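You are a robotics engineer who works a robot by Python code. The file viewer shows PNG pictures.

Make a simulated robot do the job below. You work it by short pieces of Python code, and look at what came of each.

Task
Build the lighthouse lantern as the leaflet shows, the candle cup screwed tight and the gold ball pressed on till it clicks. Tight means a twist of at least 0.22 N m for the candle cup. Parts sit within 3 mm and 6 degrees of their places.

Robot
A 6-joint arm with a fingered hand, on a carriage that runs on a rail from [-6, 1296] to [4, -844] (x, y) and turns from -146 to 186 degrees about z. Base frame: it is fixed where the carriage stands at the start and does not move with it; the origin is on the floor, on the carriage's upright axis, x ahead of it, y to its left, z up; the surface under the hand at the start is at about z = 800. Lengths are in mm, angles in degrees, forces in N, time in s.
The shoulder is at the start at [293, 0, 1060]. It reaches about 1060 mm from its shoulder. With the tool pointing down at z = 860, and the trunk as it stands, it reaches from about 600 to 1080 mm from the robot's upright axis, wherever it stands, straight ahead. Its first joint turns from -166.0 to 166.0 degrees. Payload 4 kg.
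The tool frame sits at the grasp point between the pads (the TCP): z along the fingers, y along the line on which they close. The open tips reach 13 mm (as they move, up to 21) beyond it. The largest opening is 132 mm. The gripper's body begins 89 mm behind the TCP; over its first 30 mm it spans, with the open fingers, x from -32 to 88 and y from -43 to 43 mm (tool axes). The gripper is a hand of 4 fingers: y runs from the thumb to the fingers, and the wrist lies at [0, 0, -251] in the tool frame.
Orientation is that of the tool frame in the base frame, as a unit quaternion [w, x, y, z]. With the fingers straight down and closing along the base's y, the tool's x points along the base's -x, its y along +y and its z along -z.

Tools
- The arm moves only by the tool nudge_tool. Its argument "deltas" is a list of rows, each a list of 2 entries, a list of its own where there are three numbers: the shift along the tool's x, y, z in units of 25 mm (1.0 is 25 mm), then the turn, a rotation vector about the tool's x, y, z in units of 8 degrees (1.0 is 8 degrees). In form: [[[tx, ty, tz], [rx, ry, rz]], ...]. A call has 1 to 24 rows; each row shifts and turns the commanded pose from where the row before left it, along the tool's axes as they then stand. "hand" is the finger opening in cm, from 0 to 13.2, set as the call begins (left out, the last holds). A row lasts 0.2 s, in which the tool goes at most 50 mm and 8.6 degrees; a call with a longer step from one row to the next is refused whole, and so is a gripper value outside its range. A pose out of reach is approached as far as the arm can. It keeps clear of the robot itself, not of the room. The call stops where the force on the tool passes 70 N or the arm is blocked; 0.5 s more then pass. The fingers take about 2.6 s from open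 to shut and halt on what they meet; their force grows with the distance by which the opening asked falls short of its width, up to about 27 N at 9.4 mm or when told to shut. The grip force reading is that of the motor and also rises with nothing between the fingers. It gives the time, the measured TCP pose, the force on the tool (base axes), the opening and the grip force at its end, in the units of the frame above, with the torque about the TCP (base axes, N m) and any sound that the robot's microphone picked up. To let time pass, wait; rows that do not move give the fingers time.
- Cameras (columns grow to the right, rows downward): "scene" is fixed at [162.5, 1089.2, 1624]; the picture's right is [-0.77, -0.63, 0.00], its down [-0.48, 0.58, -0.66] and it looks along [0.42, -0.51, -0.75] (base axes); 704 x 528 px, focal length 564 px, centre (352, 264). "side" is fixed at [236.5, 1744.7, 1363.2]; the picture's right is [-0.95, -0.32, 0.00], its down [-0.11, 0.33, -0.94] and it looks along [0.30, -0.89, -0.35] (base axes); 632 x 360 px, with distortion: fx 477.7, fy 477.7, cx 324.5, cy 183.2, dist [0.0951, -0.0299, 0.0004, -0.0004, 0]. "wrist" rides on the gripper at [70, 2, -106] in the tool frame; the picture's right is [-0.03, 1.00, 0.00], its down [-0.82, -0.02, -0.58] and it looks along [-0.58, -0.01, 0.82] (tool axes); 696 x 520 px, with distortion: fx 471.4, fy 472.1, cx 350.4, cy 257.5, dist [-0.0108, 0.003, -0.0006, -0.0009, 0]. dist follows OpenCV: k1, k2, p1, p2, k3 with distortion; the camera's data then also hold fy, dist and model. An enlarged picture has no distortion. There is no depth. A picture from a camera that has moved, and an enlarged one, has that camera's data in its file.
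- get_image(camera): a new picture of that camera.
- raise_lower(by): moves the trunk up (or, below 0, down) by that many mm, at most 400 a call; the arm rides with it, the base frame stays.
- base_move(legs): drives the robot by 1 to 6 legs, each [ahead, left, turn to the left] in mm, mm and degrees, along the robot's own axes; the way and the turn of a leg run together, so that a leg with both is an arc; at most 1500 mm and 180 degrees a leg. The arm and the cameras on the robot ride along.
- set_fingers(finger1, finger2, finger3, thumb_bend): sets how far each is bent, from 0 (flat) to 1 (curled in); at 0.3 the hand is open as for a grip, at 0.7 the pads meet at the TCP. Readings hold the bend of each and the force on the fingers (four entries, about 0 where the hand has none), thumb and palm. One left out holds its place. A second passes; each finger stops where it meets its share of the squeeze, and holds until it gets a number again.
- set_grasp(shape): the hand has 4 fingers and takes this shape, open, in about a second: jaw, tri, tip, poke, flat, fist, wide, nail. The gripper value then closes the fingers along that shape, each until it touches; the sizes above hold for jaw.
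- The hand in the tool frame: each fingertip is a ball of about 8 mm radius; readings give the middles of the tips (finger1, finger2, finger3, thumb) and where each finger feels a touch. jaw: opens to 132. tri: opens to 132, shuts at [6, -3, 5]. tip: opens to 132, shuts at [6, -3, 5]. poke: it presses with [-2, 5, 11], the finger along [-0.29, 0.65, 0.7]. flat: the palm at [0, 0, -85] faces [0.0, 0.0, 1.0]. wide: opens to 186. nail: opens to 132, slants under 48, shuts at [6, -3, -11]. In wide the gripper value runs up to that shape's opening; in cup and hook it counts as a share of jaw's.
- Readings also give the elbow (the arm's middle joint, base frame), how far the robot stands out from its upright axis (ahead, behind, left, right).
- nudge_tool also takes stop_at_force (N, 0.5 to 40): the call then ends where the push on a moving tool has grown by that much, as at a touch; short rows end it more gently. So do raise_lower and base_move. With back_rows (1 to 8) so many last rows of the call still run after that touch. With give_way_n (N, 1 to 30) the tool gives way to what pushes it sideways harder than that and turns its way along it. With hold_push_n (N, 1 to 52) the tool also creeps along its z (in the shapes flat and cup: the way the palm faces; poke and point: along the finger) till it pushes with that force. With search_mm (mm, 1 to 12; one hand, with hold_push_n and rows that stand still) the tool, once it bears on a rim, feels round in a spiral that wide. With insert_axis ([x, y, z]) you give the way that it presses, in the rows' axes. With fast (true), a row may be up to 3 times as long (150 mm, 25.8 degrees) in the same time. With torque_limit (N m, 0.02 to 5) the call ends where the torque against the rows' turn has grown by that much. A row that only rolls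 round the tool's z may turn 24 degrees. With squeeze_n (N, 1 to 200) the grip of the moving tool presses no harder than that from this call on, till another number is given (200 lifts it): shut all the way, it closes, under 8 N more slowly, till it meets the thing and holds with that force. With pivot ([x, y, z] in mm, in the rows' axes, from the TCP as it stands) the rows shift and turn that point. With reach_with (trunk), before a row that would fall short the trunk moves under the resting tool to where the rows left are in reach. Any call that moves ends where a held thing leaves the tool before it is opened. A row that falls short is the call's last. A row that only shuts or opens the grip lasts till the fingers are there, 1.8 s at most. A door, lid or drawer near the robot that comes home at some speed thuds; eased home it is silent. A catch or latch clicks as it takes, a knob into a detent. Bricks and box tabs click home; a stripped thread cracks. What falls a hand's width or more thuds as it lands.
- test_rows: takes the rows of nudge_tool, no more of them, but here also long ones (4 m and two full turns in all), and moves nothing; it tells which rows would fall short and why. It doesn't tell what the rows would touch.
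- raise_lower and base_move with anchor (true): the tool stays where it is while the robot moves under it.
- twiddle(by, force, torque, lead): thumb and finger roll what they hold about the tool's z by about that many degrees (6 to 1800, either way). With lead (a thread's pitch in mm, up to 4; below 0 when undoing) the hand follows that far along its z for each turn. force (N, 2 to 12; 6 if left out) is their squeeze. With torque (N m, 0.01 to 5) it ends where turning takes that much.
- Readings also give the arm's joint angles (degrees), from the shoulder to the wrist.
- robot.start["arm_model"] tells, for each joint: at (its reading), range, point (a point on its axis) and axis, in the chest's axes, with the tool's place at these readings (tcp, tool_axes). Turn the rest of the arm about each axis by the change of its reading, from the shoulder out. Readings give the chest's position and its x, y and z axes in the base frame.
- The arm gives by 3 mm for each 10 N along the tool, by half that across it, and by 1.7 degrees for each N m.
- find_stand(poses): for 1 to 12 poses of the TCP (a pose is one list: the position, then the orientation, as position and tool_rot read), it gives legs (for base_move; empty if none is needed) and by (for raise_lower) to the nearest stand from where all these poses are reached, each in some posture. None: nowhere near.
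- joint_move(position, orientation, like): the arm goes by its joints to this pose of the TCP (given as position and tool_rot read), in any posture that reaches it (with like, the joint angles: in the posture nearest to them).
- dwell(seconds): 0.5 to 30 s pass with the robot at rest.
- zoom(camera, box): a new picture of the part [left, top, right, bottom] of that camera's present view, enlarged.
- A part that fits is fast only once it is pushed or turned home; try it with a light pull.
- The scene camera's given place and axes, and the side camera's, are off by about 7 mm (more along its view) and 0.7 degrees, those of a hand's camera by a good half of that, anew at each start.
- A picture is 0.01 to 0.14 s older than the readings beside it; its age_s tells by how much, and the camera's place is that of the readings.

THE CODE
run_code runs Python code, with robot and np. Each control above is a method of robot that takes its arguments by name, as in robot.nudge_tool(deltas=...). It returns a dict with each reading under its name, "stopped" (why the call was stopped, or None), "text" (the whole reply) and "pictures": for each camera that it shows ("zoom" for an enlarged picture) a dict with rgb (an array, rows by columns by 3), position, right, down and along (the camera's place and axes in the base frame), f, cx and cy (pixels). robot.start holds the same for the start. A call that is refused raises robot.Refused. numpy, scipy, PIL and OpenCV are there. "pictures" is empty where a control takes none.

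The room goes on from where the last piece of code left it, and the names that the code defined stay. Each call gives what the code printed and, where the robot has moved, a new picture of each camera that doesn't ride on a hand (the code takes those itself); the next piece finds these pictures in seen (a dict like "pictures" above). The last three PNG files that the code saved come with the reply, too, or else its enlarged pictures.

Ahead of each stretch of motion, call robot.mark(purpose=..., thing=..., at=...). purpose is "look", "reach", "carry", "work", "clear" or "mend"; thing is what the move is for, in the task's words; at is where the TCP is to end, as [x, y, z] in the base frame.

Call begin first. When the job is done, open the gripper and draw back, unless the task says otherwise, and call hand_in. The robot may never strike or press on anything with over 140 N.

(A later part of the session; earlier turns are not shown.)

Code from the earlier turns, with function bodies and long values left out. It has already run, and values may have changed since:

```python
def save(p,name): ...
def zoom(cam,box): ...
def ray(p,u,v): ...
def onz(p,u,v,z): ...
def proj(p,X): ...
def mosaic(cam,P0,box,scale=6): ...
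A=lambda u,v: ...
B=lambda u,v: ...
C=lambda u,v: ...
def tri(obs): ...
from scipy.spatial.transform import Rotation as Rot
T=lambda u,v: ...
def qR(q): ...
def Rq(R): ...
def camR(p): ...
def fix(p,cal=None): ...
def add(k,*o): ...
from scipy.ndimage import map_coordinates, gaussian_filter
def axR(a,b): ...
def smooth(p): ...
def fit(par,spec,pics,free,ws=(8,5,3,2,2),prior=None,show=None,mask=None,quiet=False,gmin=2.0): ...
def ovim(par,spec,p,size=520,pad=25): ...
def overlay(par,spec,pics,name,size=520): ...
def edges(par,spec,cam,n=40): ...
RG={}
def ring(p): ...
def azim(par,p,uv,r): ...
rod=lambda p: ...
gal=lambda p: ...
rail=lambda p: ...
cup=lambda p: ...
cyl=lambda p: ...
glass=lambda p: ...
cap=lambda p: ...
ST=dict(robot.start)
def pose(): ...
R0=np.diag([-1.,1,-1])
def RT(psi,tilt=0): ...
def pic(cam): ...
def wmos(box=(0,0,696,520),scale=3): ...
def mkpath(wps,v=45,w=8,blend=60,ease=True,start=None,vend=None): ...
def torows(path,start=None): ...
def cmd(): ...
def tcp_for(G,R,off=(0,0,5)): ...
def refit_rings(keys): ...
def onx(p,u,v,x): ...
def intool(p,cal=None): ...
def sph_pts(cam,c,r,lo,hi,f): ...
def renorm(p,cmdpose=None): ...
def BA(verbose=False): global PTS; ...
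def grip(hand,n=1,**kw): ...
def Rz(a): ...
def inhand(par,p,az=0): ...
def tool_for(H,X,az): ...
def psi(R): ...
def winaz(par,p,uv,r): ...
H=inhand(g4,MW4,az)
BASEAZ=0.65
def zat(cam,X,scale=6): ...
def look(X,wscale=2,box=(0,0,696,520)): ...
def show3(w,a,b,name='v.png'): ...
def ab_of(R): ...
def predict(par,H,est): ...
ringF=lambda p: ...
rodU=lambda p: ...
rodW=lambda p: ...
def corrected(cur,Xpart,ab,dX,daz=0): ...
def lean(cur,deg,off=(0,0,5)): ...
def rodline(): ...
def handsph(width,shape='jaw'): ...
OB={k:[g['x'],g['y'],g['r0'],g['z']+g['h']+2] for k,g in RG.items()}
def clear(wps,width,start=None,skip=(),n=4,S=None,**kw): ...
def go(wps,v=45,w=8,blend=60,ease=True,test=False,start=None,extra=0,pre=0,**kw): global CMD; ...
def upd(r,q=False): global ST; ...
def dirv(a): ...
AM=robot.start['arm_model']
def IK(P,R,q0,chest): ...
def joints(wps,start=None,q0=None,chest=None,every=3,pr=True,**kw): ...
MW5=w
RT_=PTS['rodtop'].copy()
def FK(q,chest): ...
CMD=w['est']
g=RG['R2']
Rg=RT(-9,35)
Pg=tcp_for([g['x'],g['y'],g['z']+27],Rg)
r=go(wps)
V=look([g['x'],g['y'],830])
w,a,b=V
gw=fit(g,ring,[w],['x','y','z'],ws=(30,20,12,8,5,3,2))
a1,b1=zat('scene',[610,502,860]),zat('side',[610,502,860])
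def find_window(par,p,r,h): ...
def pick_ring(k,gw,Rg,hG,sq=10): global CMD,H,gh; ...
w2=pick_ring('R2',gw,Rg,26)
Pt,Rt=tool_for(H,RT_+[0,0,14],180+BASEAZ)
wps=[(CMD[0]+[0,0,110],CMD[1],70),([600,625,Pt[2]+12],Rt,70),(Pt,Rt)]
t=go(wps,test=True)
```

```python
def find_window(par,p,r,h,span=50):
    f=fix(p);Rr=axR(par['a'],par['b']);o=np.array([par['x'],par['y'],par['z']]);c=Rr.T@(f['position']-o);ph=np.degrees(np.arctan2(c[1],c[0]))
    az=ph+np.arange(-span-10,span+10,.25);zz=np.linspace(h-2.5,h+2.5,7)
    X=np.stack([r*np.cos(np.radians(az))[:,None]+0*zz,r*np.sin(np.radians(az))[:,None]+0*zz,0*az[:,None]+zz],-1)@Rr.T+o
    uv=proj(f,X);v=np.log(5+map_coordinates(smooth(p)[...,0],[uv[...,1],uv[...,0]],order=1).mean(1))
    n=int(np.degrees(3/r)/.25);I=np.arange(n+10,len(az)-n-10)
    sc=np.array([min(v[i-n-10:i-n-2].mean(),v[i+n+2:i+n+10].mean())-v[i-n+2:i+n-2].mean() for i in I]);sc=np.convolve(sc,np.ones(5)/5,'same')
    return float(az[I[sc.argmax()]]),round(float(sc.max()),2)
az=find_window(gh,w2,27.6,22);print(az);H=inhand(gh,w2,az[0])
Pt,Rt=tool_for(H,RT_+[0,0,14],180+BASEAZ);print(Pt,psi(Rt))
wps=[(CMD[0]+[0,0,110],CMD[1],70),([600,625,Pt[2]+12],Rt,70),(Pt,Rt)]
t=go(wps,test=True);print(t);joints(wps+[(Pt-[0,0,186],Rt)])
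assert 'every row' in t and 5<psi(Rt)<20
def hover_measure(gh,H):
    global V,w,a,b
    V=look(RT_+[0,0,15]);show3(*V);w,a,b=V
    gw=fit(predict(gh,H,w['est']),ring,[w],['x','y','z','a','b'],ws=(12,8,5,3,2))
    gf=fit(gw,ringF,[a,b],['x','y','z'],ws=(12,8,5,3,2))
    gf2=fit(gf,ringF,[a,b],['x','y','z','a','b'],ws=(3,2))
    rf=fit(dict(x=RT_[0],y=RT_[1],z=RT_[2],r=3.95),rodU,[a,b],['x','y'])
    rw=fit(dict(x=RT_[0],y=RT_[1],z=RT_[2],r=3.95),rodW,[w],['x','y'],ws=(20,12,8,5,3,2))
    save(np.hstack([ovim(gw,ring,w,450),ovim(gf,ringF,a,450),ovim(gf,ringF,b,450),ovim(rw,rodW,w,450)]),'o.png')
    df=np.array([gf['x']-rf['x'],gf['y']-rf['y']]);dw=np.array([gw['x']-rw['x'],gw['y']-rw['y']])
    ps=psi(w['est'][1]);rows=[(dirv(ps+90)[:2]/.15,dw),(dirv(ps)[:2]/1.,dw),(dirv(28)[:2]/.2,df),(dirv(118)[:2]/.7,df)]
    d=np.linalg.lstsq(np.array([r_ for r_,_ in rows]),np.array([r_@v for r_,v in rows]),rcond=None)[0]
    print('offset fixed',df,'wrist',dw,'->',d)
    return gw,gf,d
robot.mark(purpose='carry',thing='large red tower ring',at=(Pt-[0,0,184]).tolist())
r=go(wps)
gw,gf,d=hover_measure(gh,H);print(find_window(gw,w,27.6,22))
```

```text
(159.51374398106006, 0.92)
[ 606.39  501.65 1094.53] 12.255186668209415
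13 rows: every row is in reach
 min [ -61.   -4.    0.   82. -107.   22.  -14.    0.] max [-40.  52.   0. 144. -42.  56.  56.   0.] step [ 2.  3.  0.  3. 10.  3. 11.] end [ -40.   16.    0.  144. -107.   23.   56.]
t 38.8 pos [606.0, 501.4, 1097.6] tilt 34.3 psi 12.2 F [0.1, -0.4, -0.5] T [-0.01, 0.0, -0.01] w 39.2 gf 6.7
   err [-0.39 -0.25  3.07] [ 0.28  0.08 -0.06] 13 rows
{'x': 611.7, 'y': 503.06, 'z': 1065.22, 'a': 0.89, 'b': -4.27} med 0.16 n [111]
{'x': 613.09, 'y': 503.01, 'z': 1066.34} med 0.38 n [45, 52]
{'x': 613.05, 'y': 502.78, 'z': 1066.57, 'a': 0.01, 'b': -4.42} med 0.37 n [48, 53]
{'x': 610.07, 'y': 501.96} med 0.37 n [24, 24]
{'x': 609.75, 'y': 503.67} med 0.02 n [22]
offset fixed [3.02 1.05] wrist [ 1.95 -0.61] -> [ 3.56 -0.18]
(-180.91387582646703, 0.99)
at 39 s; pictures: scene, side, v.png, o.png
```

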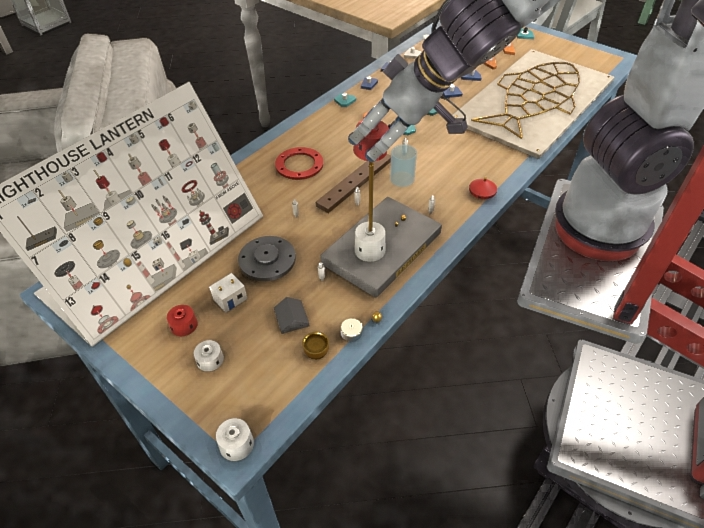

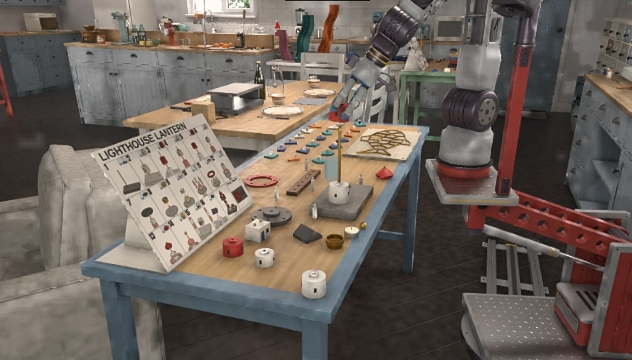

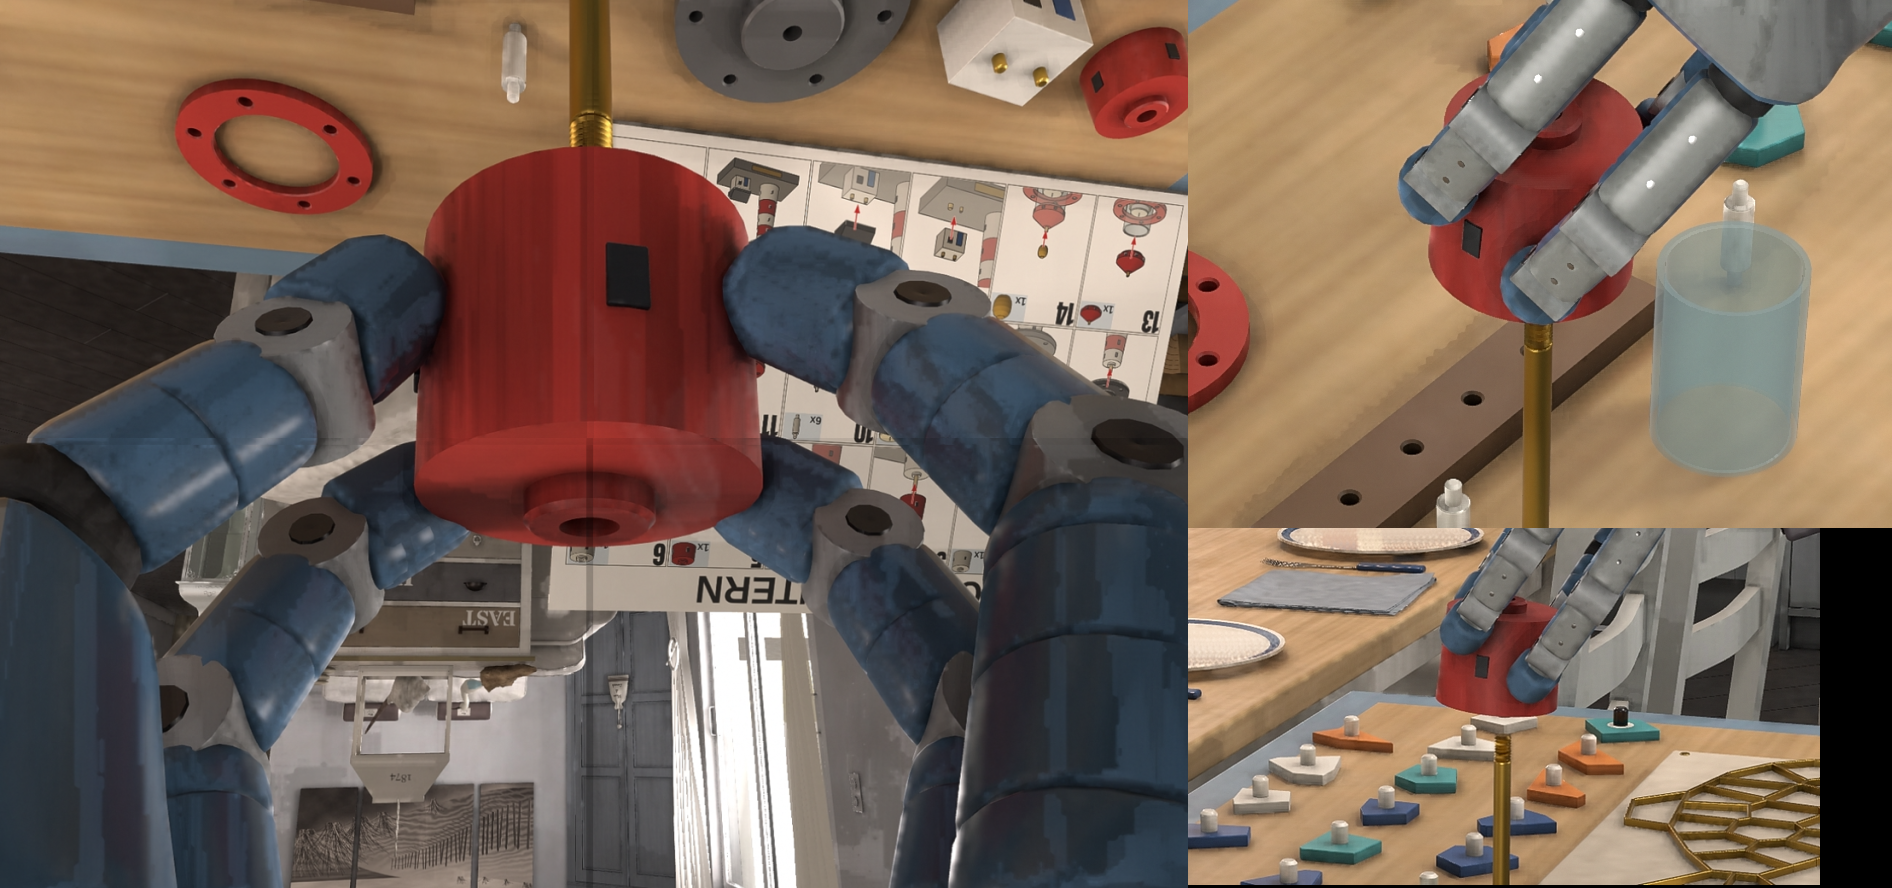

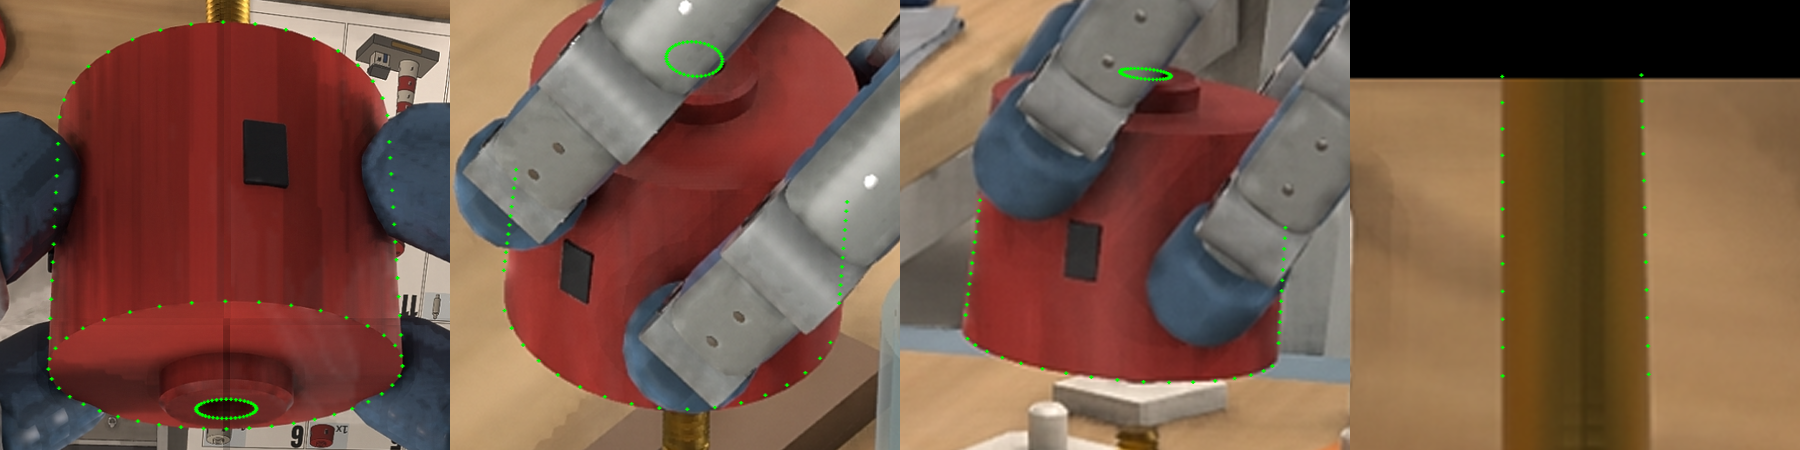

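```python
def thread(gw,gf,d,seat,daz=0,first=40):
    global CMD
    CMD=(w['est'][0],CMD[1]);Xp=np.array([gw['x'],gw['y'],gw['z']])
    drop=max(0,gf['z']-RT_[2]-5)
    P1,R1=corrected(CMD,Xp,(gw['a'],gw['b']),np.array([-d[0],-d[1]+.2,-drop]),daz);zb=gf['z']-drop
    D=min(first,zb-seat-8)
    r=go([(P1,R1,1),(P1-[0,0,D],R1)],v=5,w=1.6,ease=False,stop_at_force=5)
    return r,zb-D
def slide(zb,seat,r,sq=None):
    F=np.array(r['contact_force'][:2]);s=np.r_[np.where(np.abs(F)>1.2,F*.15,0),0];kw={} if sq is None else {'squeeze_n':sq}
    if zb-seat-8>3:
        r=go([(CMD[0]+s-[0,0,min(15,(zb-seat-8)/2)],CMD[1],3),(CMD[0]+s-[0,0,zb-seat-8],CMD[1])],v=10,ease=False,stop_at_force=7,**kw)
        if r['stopped']:return r
    return go([(CMD[0]-[0,0,14],CMD[1])],v=2.5,ease=False,stop_at_force=4)
r,zb=thread(gw,gf,d,880,daz=1.5)
if not r['stopped']:r=slide(zb,880,r,sq=6)
V=look([610,502,900]);show3(*V);w,a,b=V
gf=fit(dict(RG['R2'],x=RT_[0],y=RT_[1],z=880,a=0,b=0),ringF,[a,b],['x','y','z'],ws=(12,8,5,3,2))
```

```text
t 41.2 pos [606.4, 501.1, 1062.6] tilt 29.8 psi 13.8 F [-1.9, 2.2, -0.9] T [0.04, 0.05, 0.01] w 38.8 gf 9.8
    ["stopped in row 10: the force on the tool changed by as much as was asked; the commanded pose now lies on the row's line, as far along as the tool got"]
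{'x': 609.35, 'y': 503.16, 'z': 879.42} med 0.49 n [38, 40]
at 41 s; pictures: scene, side, v.png
```

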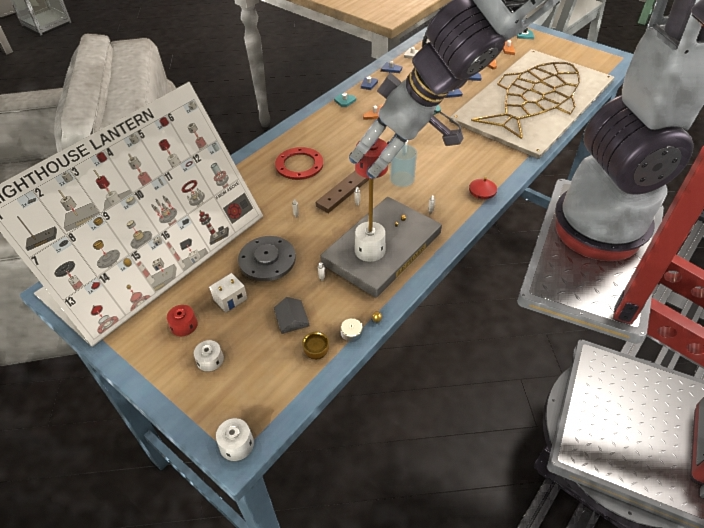

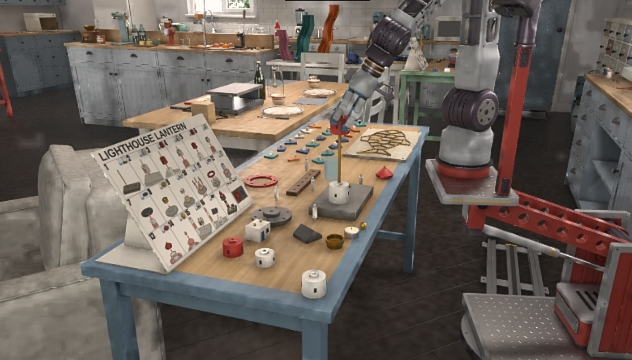

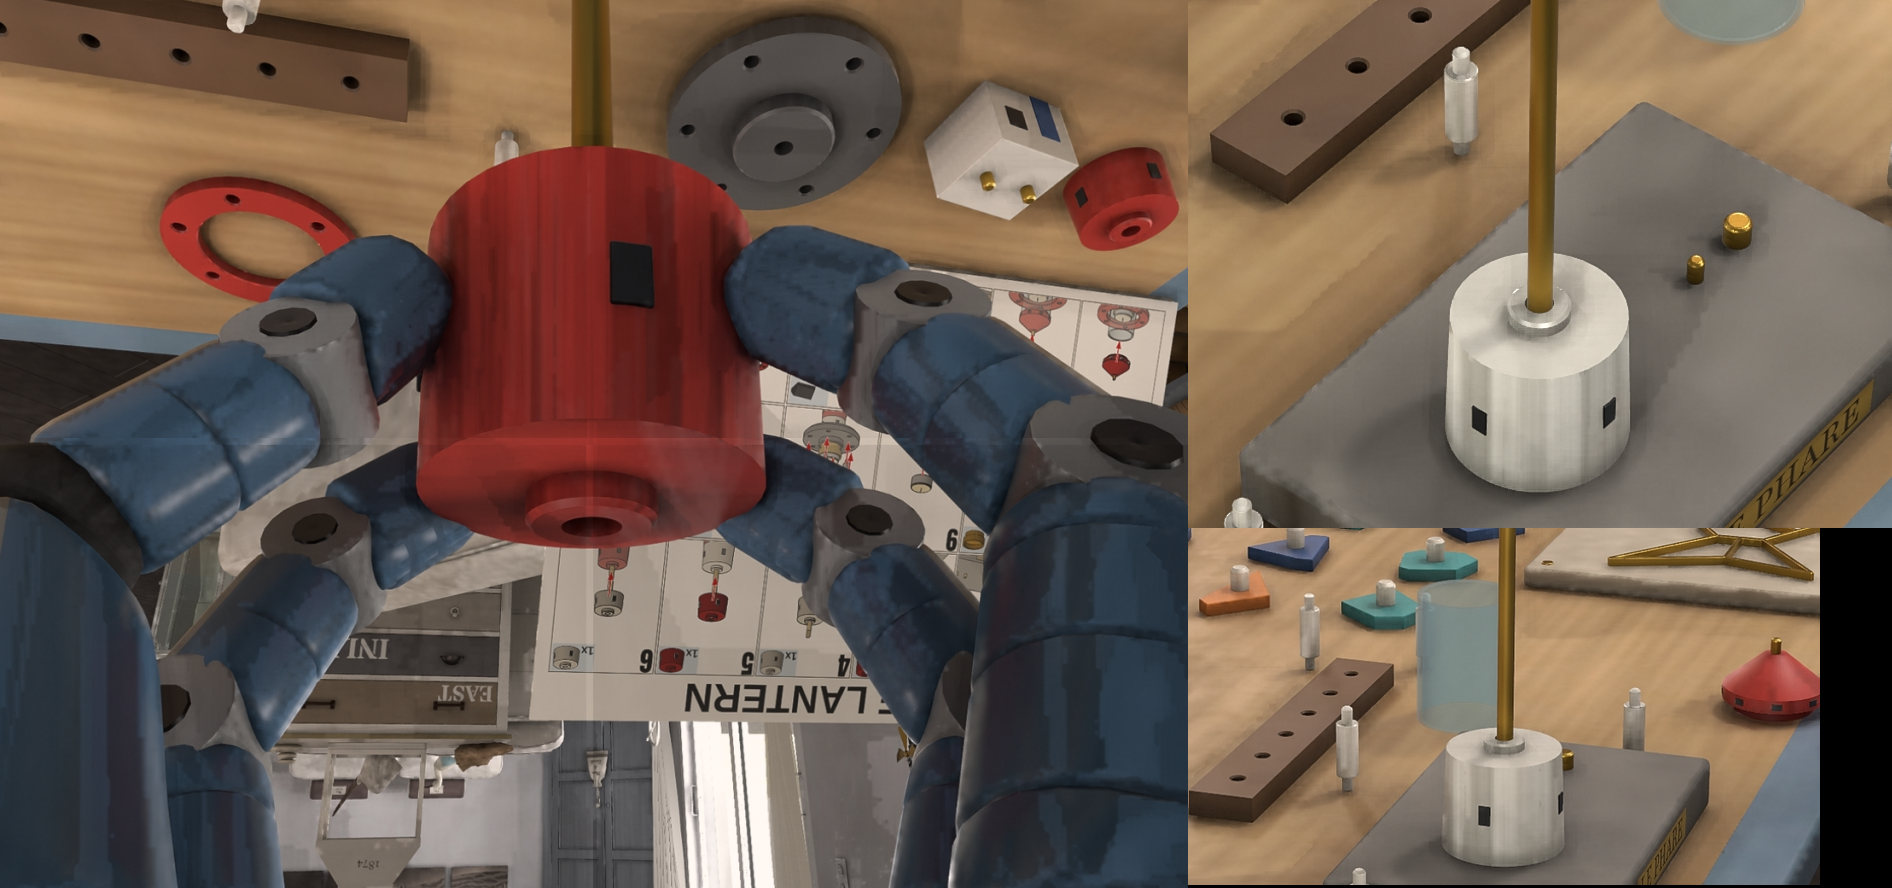

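```python
gw=fit(predict(gh,inhand(gw,dict(est=(P_est:=None) or V[0]['est'])) if False else H,w['est']),ring,[w],['x','y','z','a','b'],ws=(12,8,5,3,2))
T1=fit(dict(RG['W1'],x=RT_[0],y=RT_[1],z=830,a=0,b=0),ring,[a,b],['x','y','z']);print(find_window(T1,b,29.6,25.5))
r['contact_force']=[-2.8,3.2,0]
r=slide(gw['z']+0.5,T1['z']+49.8,r,sq=6)
V=look([610,502,900]);show3(*V);w,a,b=V
gf=fit(dict(RG['R2'],x=RT_[0],y=RT_[1],z=880,a=0,b=0),ringF,[a,b],['x','y','z'],ws=(12,8,5,3,2))
```

```text
{'x': 609.15, 'y': 502.88, 'z': 1031.68, 'a': 0.36, 'b': -0.42} med 0.17 n [109]
{'x': 609.41, 'y': 503.04, 'z': 829.7} med 0.24 n [109, 116]
(88.7452562096052, 1.04)
t 47.5 pos [605.9, 502.3, 917.6] tilt 29.8 psi 13.8 F [0.2, 0.9, 0.5] T [-0.05, 0.07, -0.02] w 39.6 gf 4.5
   err [-0.08  0.72 -0.33] [0.03 0.22 0.02] 15 rows
t 49.0 pos [605.2, 502.9, 910.9] tilt 29.6 psi 13.8 F [0.1, 0.2, 2.9] T [-0.02, 0.1, 0.02] w 39.3 gf 5.4
    ["stopped in row 5: the force on the tool changed by as much as was asked; the commanded pose now lies on the row's line, as far along as the tool got"]
{'x': 609.5, 'y': 503.64, 'z': 879.7} med 0.34 n [49, 53]
at 49 s; pictures: scene, side, v.png
```

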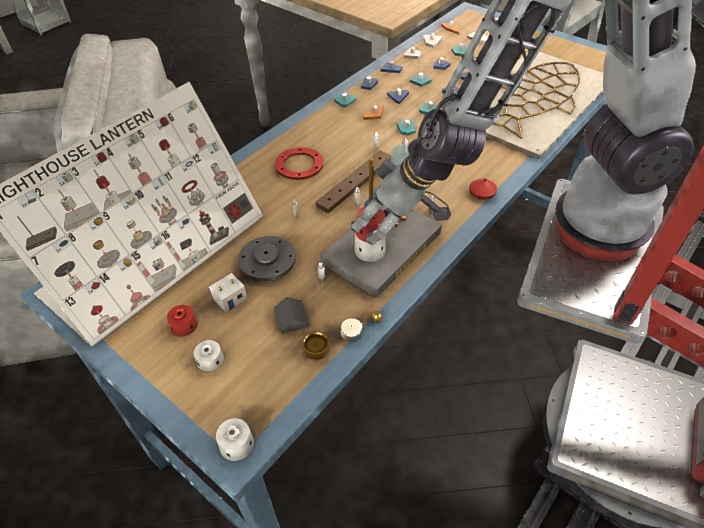

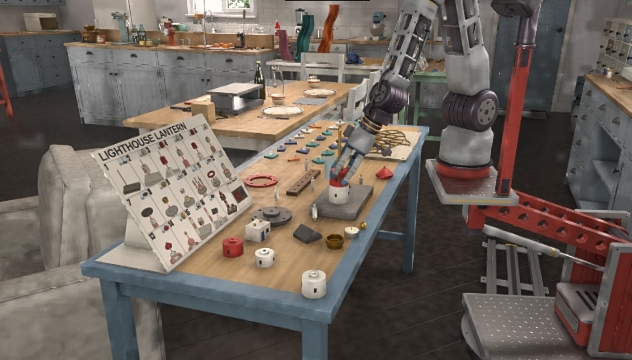

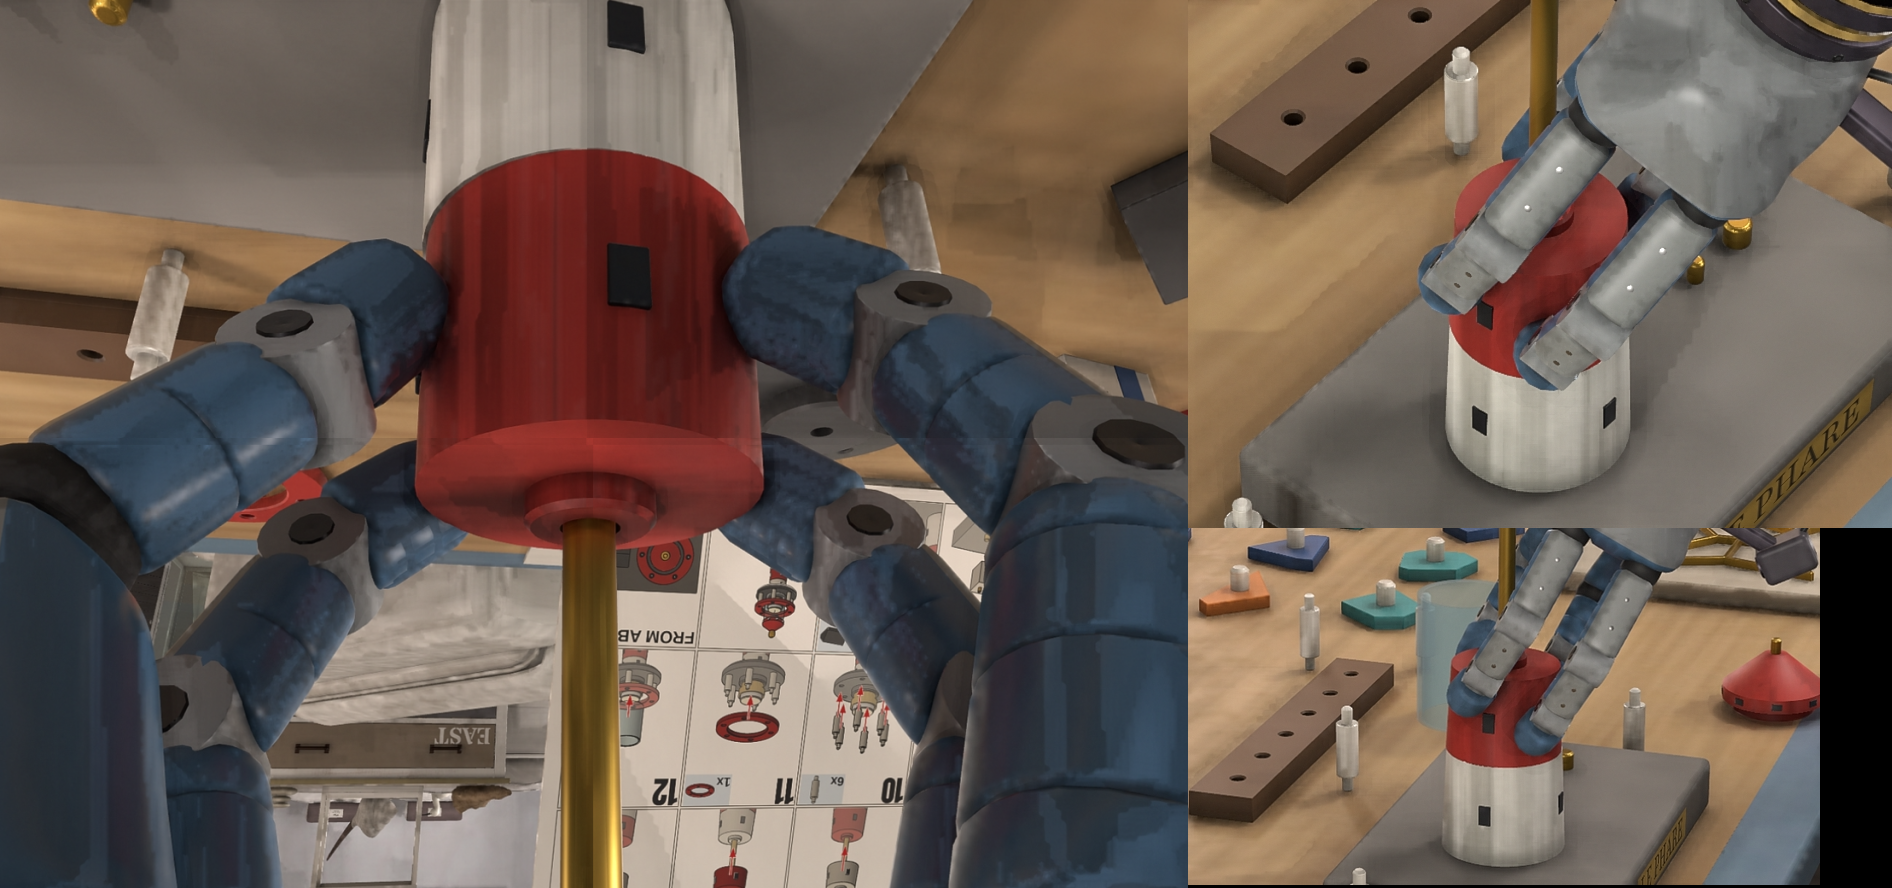

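```python
CMD=(w['est'][0],CMD[1]);OB.pop('R2');OB['W1']=[*RT_[:2],28,923]
g=RG['W3'];Rg=RT(35,30);Pg=tcp_for([g['x'],g['y'],g['z']+22.5],Rg)
wps=[(CMD[0]-42*dirv(13)+[0,0,150],CMD[1],40),([545,760,1010],RT(25,30),100),(Pg+[0,0,52],Rg)]
clear(wps+[(Pg,Rg)],68,n=5);t=go(wps+[(Pg,Rg)],test=True);print(t);joints(wps+[(Pg,Rg)])
assert 'every row' in t
robot.mark(purpose='clear',thing='large red tower ring',at=wps[0][0].tolist())
r=grip(6.8)
robot.mark(purpose='reach',thing='middle white tower ring',at=Pg.tolist())
r=go(wps)
V=look([g['x'],g['y'],830]);show3(*V);w,a,b=V
gw=fit(g,ring,[w],['x','y','z'],ws=(30,20,12,8,5,3,2));print(g['x'],g['y'],g['z'],w['est'][0])
```

```text
clear table (4.1, [530.0, 930.0, 828.0], [18.0, 42.0, 5.0])
  clear W1 (5.2, [604.0, 502.0, 916.0], [-18.0, -42.0, 5.0])
  clear rodtop (7.7, [561.0, 541.0, 1051.0], [-18.0, -42.0, 5.0])
  clear W3 (8.1, [530.0, 926.0, 858.0], [18.0, 42.0, 5.0])
  clear p5 (83.9, [604.0, 502.0, 916.0], [-18.0, 42.0, 5.0])
17 rows: every row is in reach
 min [-63.  -5.   0.  81. -84.  19. -16.   0.] max [-38.  54.   0. 142. -40.  35.  29.   0.] step [ 2.  3.  0.  3. 11.  3. 11.] end [-63.  54.   0.  81. -43.  29. -12.]
t 50.6 pos [605.4, 502.9, 910.6] tilt 29.6 psi 13.7 F [0.2, 0.0, -0.3] T [0.02, -0.01, 0.01] w 67.3 gf 0.1
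    ['mean force: [-0.17, 0.22, 0.85]']
    [0.0, 0.0, 0.0, 0.1, 0.0, 0.0] [[18.1, 42.0, 4.9], [-18.4, 42.1, 4.8], [-17.8, -42.3, 5.6], [18.0, -42.3, 5.4]]
t 54.2 pos [530.5, 929.4, 880.0] tilt 30.0 psi 35.0 F [-0.7, 0.2, -0.3] T [-0.03, 0.0, 0.02] w 67.6 gf 0.0
   err [ 0.71 -0.29  0.04] [-0.2  -0.09  0.01] 16 rows
{'x': 532.01, 'y': 932.07, 'z': 801.68} med 0.17 n [109]
531.8349441632909 931.1283668197833 801.1309119032949 [530.3  929.79 879.82]
at 54 s; pictures: scene, side, v.png
```

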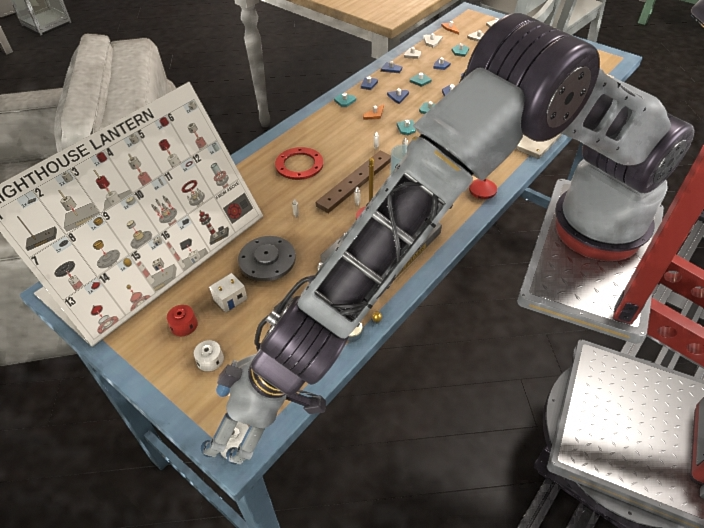

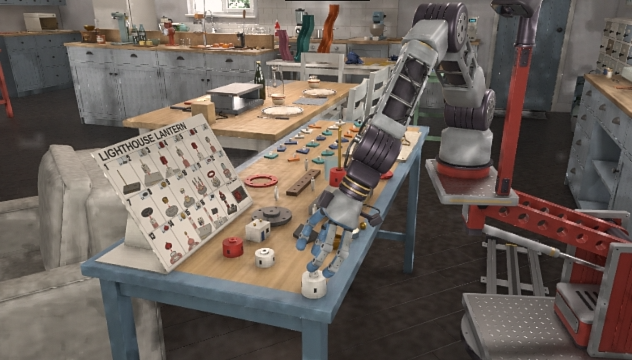

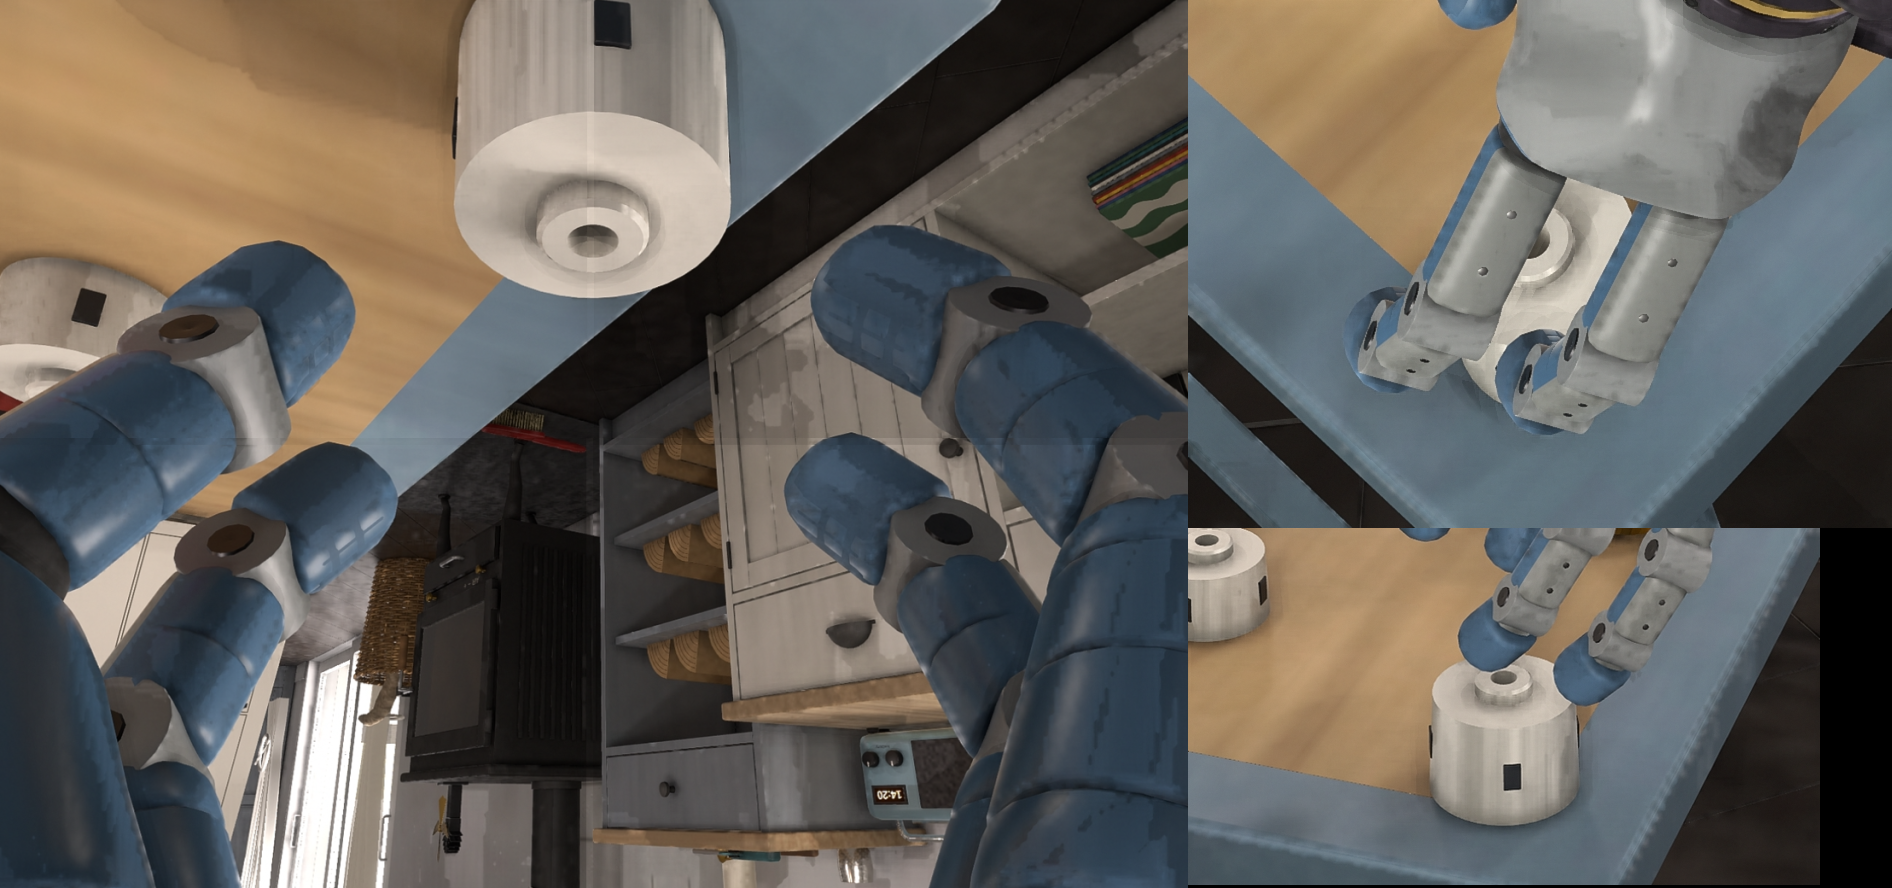

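```python
def settle(H,deg):
    Q=Rot.from_rotvec([0,np.radians(deg),0]).as_matrix();G=np.array([0,0,5.])
    c=[(G+q@(H[0]-G),q@H[1]) for q in(Q,Q.T)]
    return max(c,key=lambda h:-h[1][2,2])
def carry_ring(name,w2,seat,st,via,lo=-10,hi=35):
    global H,gw,gf,d
    az=find_window(gh,w2,(gh['r0']+gh['r1'])/2+.6,gh['h']/2+.5);print(az);H=settle(inhand(gh,w2,az[0]),st)
    for k in range(4):
        Pt,Rt=tool_for(H,RT_+[0,0,13],90*k+BASEAZ)
        if lo<psi(Rt)<hi:break
    print(Pt,psi(Rt));assert lo<psi(Rt)<hi
    wps=[(CMD[0]+[0,0,100],CMD[1],70),([via[0],via[1],Pt[2]+12],Rt,70),(Pt,Rt)]
    t=go(wps,test=True);print(t);joints(wps+[(Pt-[0,0,RT_[2]+13-seat],Rt)]);assert 'every row' in t
    robot.mark(purpose='carry',thing=name,at=(Pt-[0,0,RT_[2]+13-seat]).tolist())
    go(wps);gw,gf,d=hover_measure(gh,H);az=find_window(gw,w,(gh['r0']+gh['r1'])/2+.6,gh['h']/2+.5);print(az)
    return -((az[0]-BASEAZ+45)%90-45)
w2=pick_ring('W3',gw,Rg,22.3)
daz=carry_ring('middle white tower ring',w2,922.5,3.5,(590,625));print(daz)
```

```text
t 55.5 pos [529.3, 929.9, 827.9] tilt 30.2 psi 34.8 F [0.1, 0.7, 0.5] T [0.01, -0.02, 0.0] w 67.6 gf 0.1
   err [-0.66 -0.73 -0.41] [-0.08 -0.28 -0.22] 4 rows
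t 57.2 pos [529.2, 930.0, 828.0] tilt 30.1 psi 34.8 F [-0.2, -0.8, -0.3] T [-0.02, 0.03, 0.0] w 35.2 gf 7.4
    ['mean force: [-0.28, -0.04, -0.06]']
    [4.4, 4.7, 4.2, 0.1, 5.0, 0.0] [[18.7, 27.2, 5.1], [-18.7, 25.7, 4.9], [-18.6, -25.1, 5.3], [18.5, -25.1, 5.3]]
{'x': 532.46, 'y': 932.64, 'z': 801.81, 'a': 0.45, 'b': -0.57} med 0.17 n [111]
window (-155.4950329619947, 1.42)
(-155.4950329619947, 1.42)
[ 606.58  501.52 1088.66] 11.01366814733119
15 rows: every row is in reach
 min [-63.  -2.   0.  81. -55.  20. -28.   0.] max [-36.  52.   0. 138. -27.  46.   0.   0.] step [2. 3. 0. 3. 8. 3. 8.] end [-36.  10.   0. 138. -55.  20.   0.]
t 60.7 pos [606.0, 502.1, 1088.0] tilt 25.6 psi 10.9 F [0.1, 0.4, -0.1] T [-0.02, 0.02, 0.01] w 34.4 gf 7.2
   err [-0.58  0.58 -0.66] [-0.07  0.14 -0.13] 15 rows
{'x': 609.55, 'y': 502.3, 'z': 1062.45, 'a': -0.13, 'b': 0.22} med 0.19 n [108]
{'x': 610.0, 'y': 502.5, 'z': 1062.18} med 0.26 n [68, 65]
{'x': 609.74, 'y': 502.67, 'z': 1062.16, 'a': 0.11, 'b': 0.66} med 0.21 n [68, 63]
{'x': 610.06, 'y': 501.99} med 0.48 n [24, 24]
{'x': 609.6, 'y': 503.47} med 0.16 n [24]
offset fixed [-0.06  0.5 ] wrist [-0.05 -1.17] -> [ 0.64 -0.95]
(-181.24915887889304, 1.24)
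1.8991588788930471
at 61 s; pictures: scene, side, v.png, o.png
```

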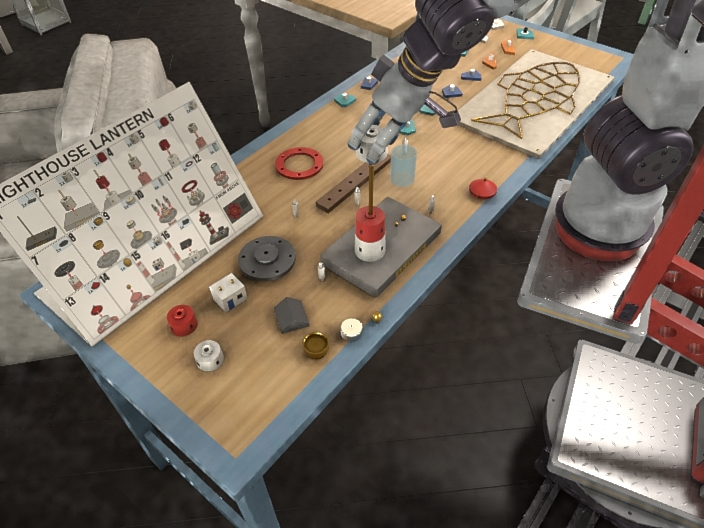

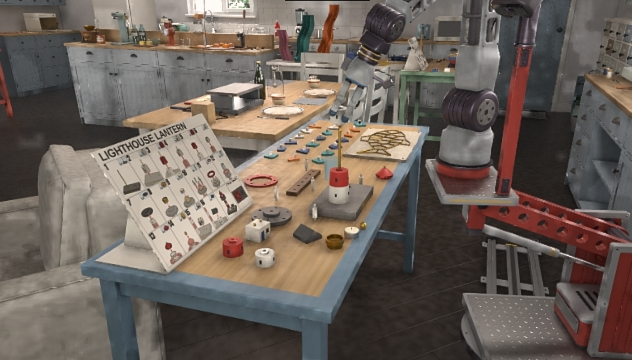

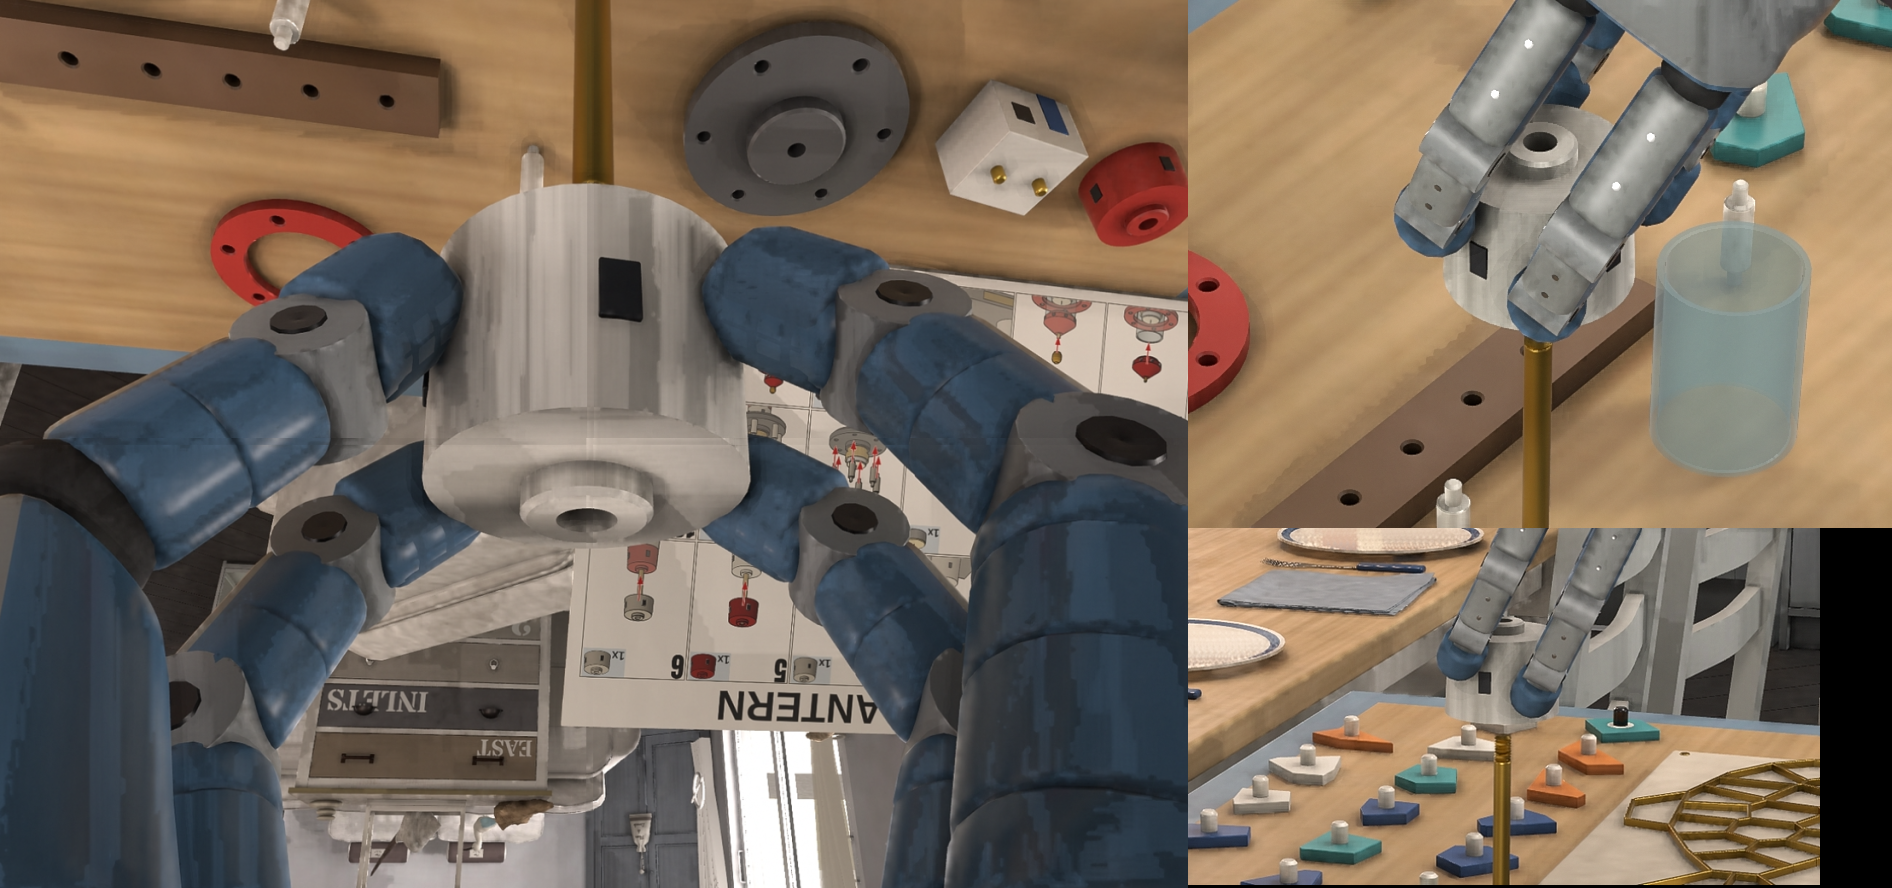

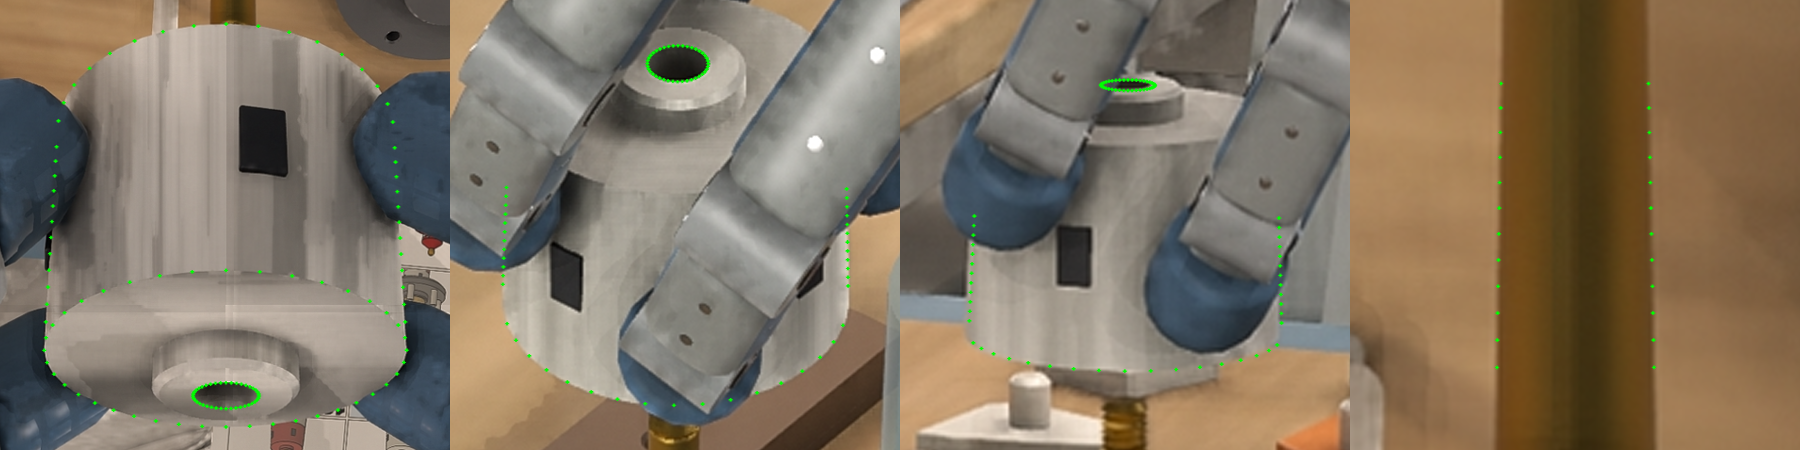

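```python
def thread(gw,gf,d,seat,daz=0,first=35):
    global CMD
    CMD=(w['est'][0],CMD[1]);Xp=np.array([gw['x'],gw['y'],gw['z']])
    drop=max(0,gf['z']-RT_[2]-5)
    P1,R1=corrected(CMD,Xp,(gw['a'],gw['b']),np.array([-d[0]-.15,-d[1]+.35,-drop]),daz);zb=gf['z']-drop
    D=min(first,zb-seat-8)
    r=go([(P1,R1,1),(P1-[0,0,D],R1)],v=5,w=1.6,ease=False,stop_at_force=7)
    return r,zb-D
r,zb=thread(gw,gf,d,922.5,daz=daz)
if not r['stopped']:r=slide(zb,922.5,r,sq=6)
V=look([610,502,940]);show3(*V);w,a,b=V
gf=fit(dict(RG['W3'],x=RT_[0],y=RT_[1],z=922.5,a=0,b=0),ringF,[a,b],['x','y','z'],ws=(12,8,5,3,2))
```

```text
t 63.0 pos [606.1, 502.3, 1047.3] tilt 26.2 psi 12.8 F [-1.8, -1.3, 0.4] T [-0.01, 0.04, -0.03] w 35.9 gf 8.3
   err [ 0.14 -0.87  1.41] [ 0.1  -0.14 -0.07] 9 rows
t 67.1 pos [604.6, 502.2, 959.1] tilt 26.2 psi 12.8 F [0.9, 0.6, 0.3] T [0.0, -0.03, 0.02] w 35.2 gf 4.3
   err [-1.09 -0.78  2.32] [ 0.1  -0.14 -0.07] 9 rows
t 68.9 pos [606.1, 502.2, 949.2] tilt 26.0 psi 12.8 F [1.0, 0.7, 3.5] T [0.01, 0.03, -0.01] w 35.9 gf 5.6
    ["stopped in row 6: the force on the tool changed by as much as was asked; the commanded pose now lies on the row's line, as far along as the tool got"]
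{'x': 609.09, 'y': 504.01, 'z': 922.71} med 0.29 n [40, 58]
at 69 s; pictures: scene, side, v.png
```

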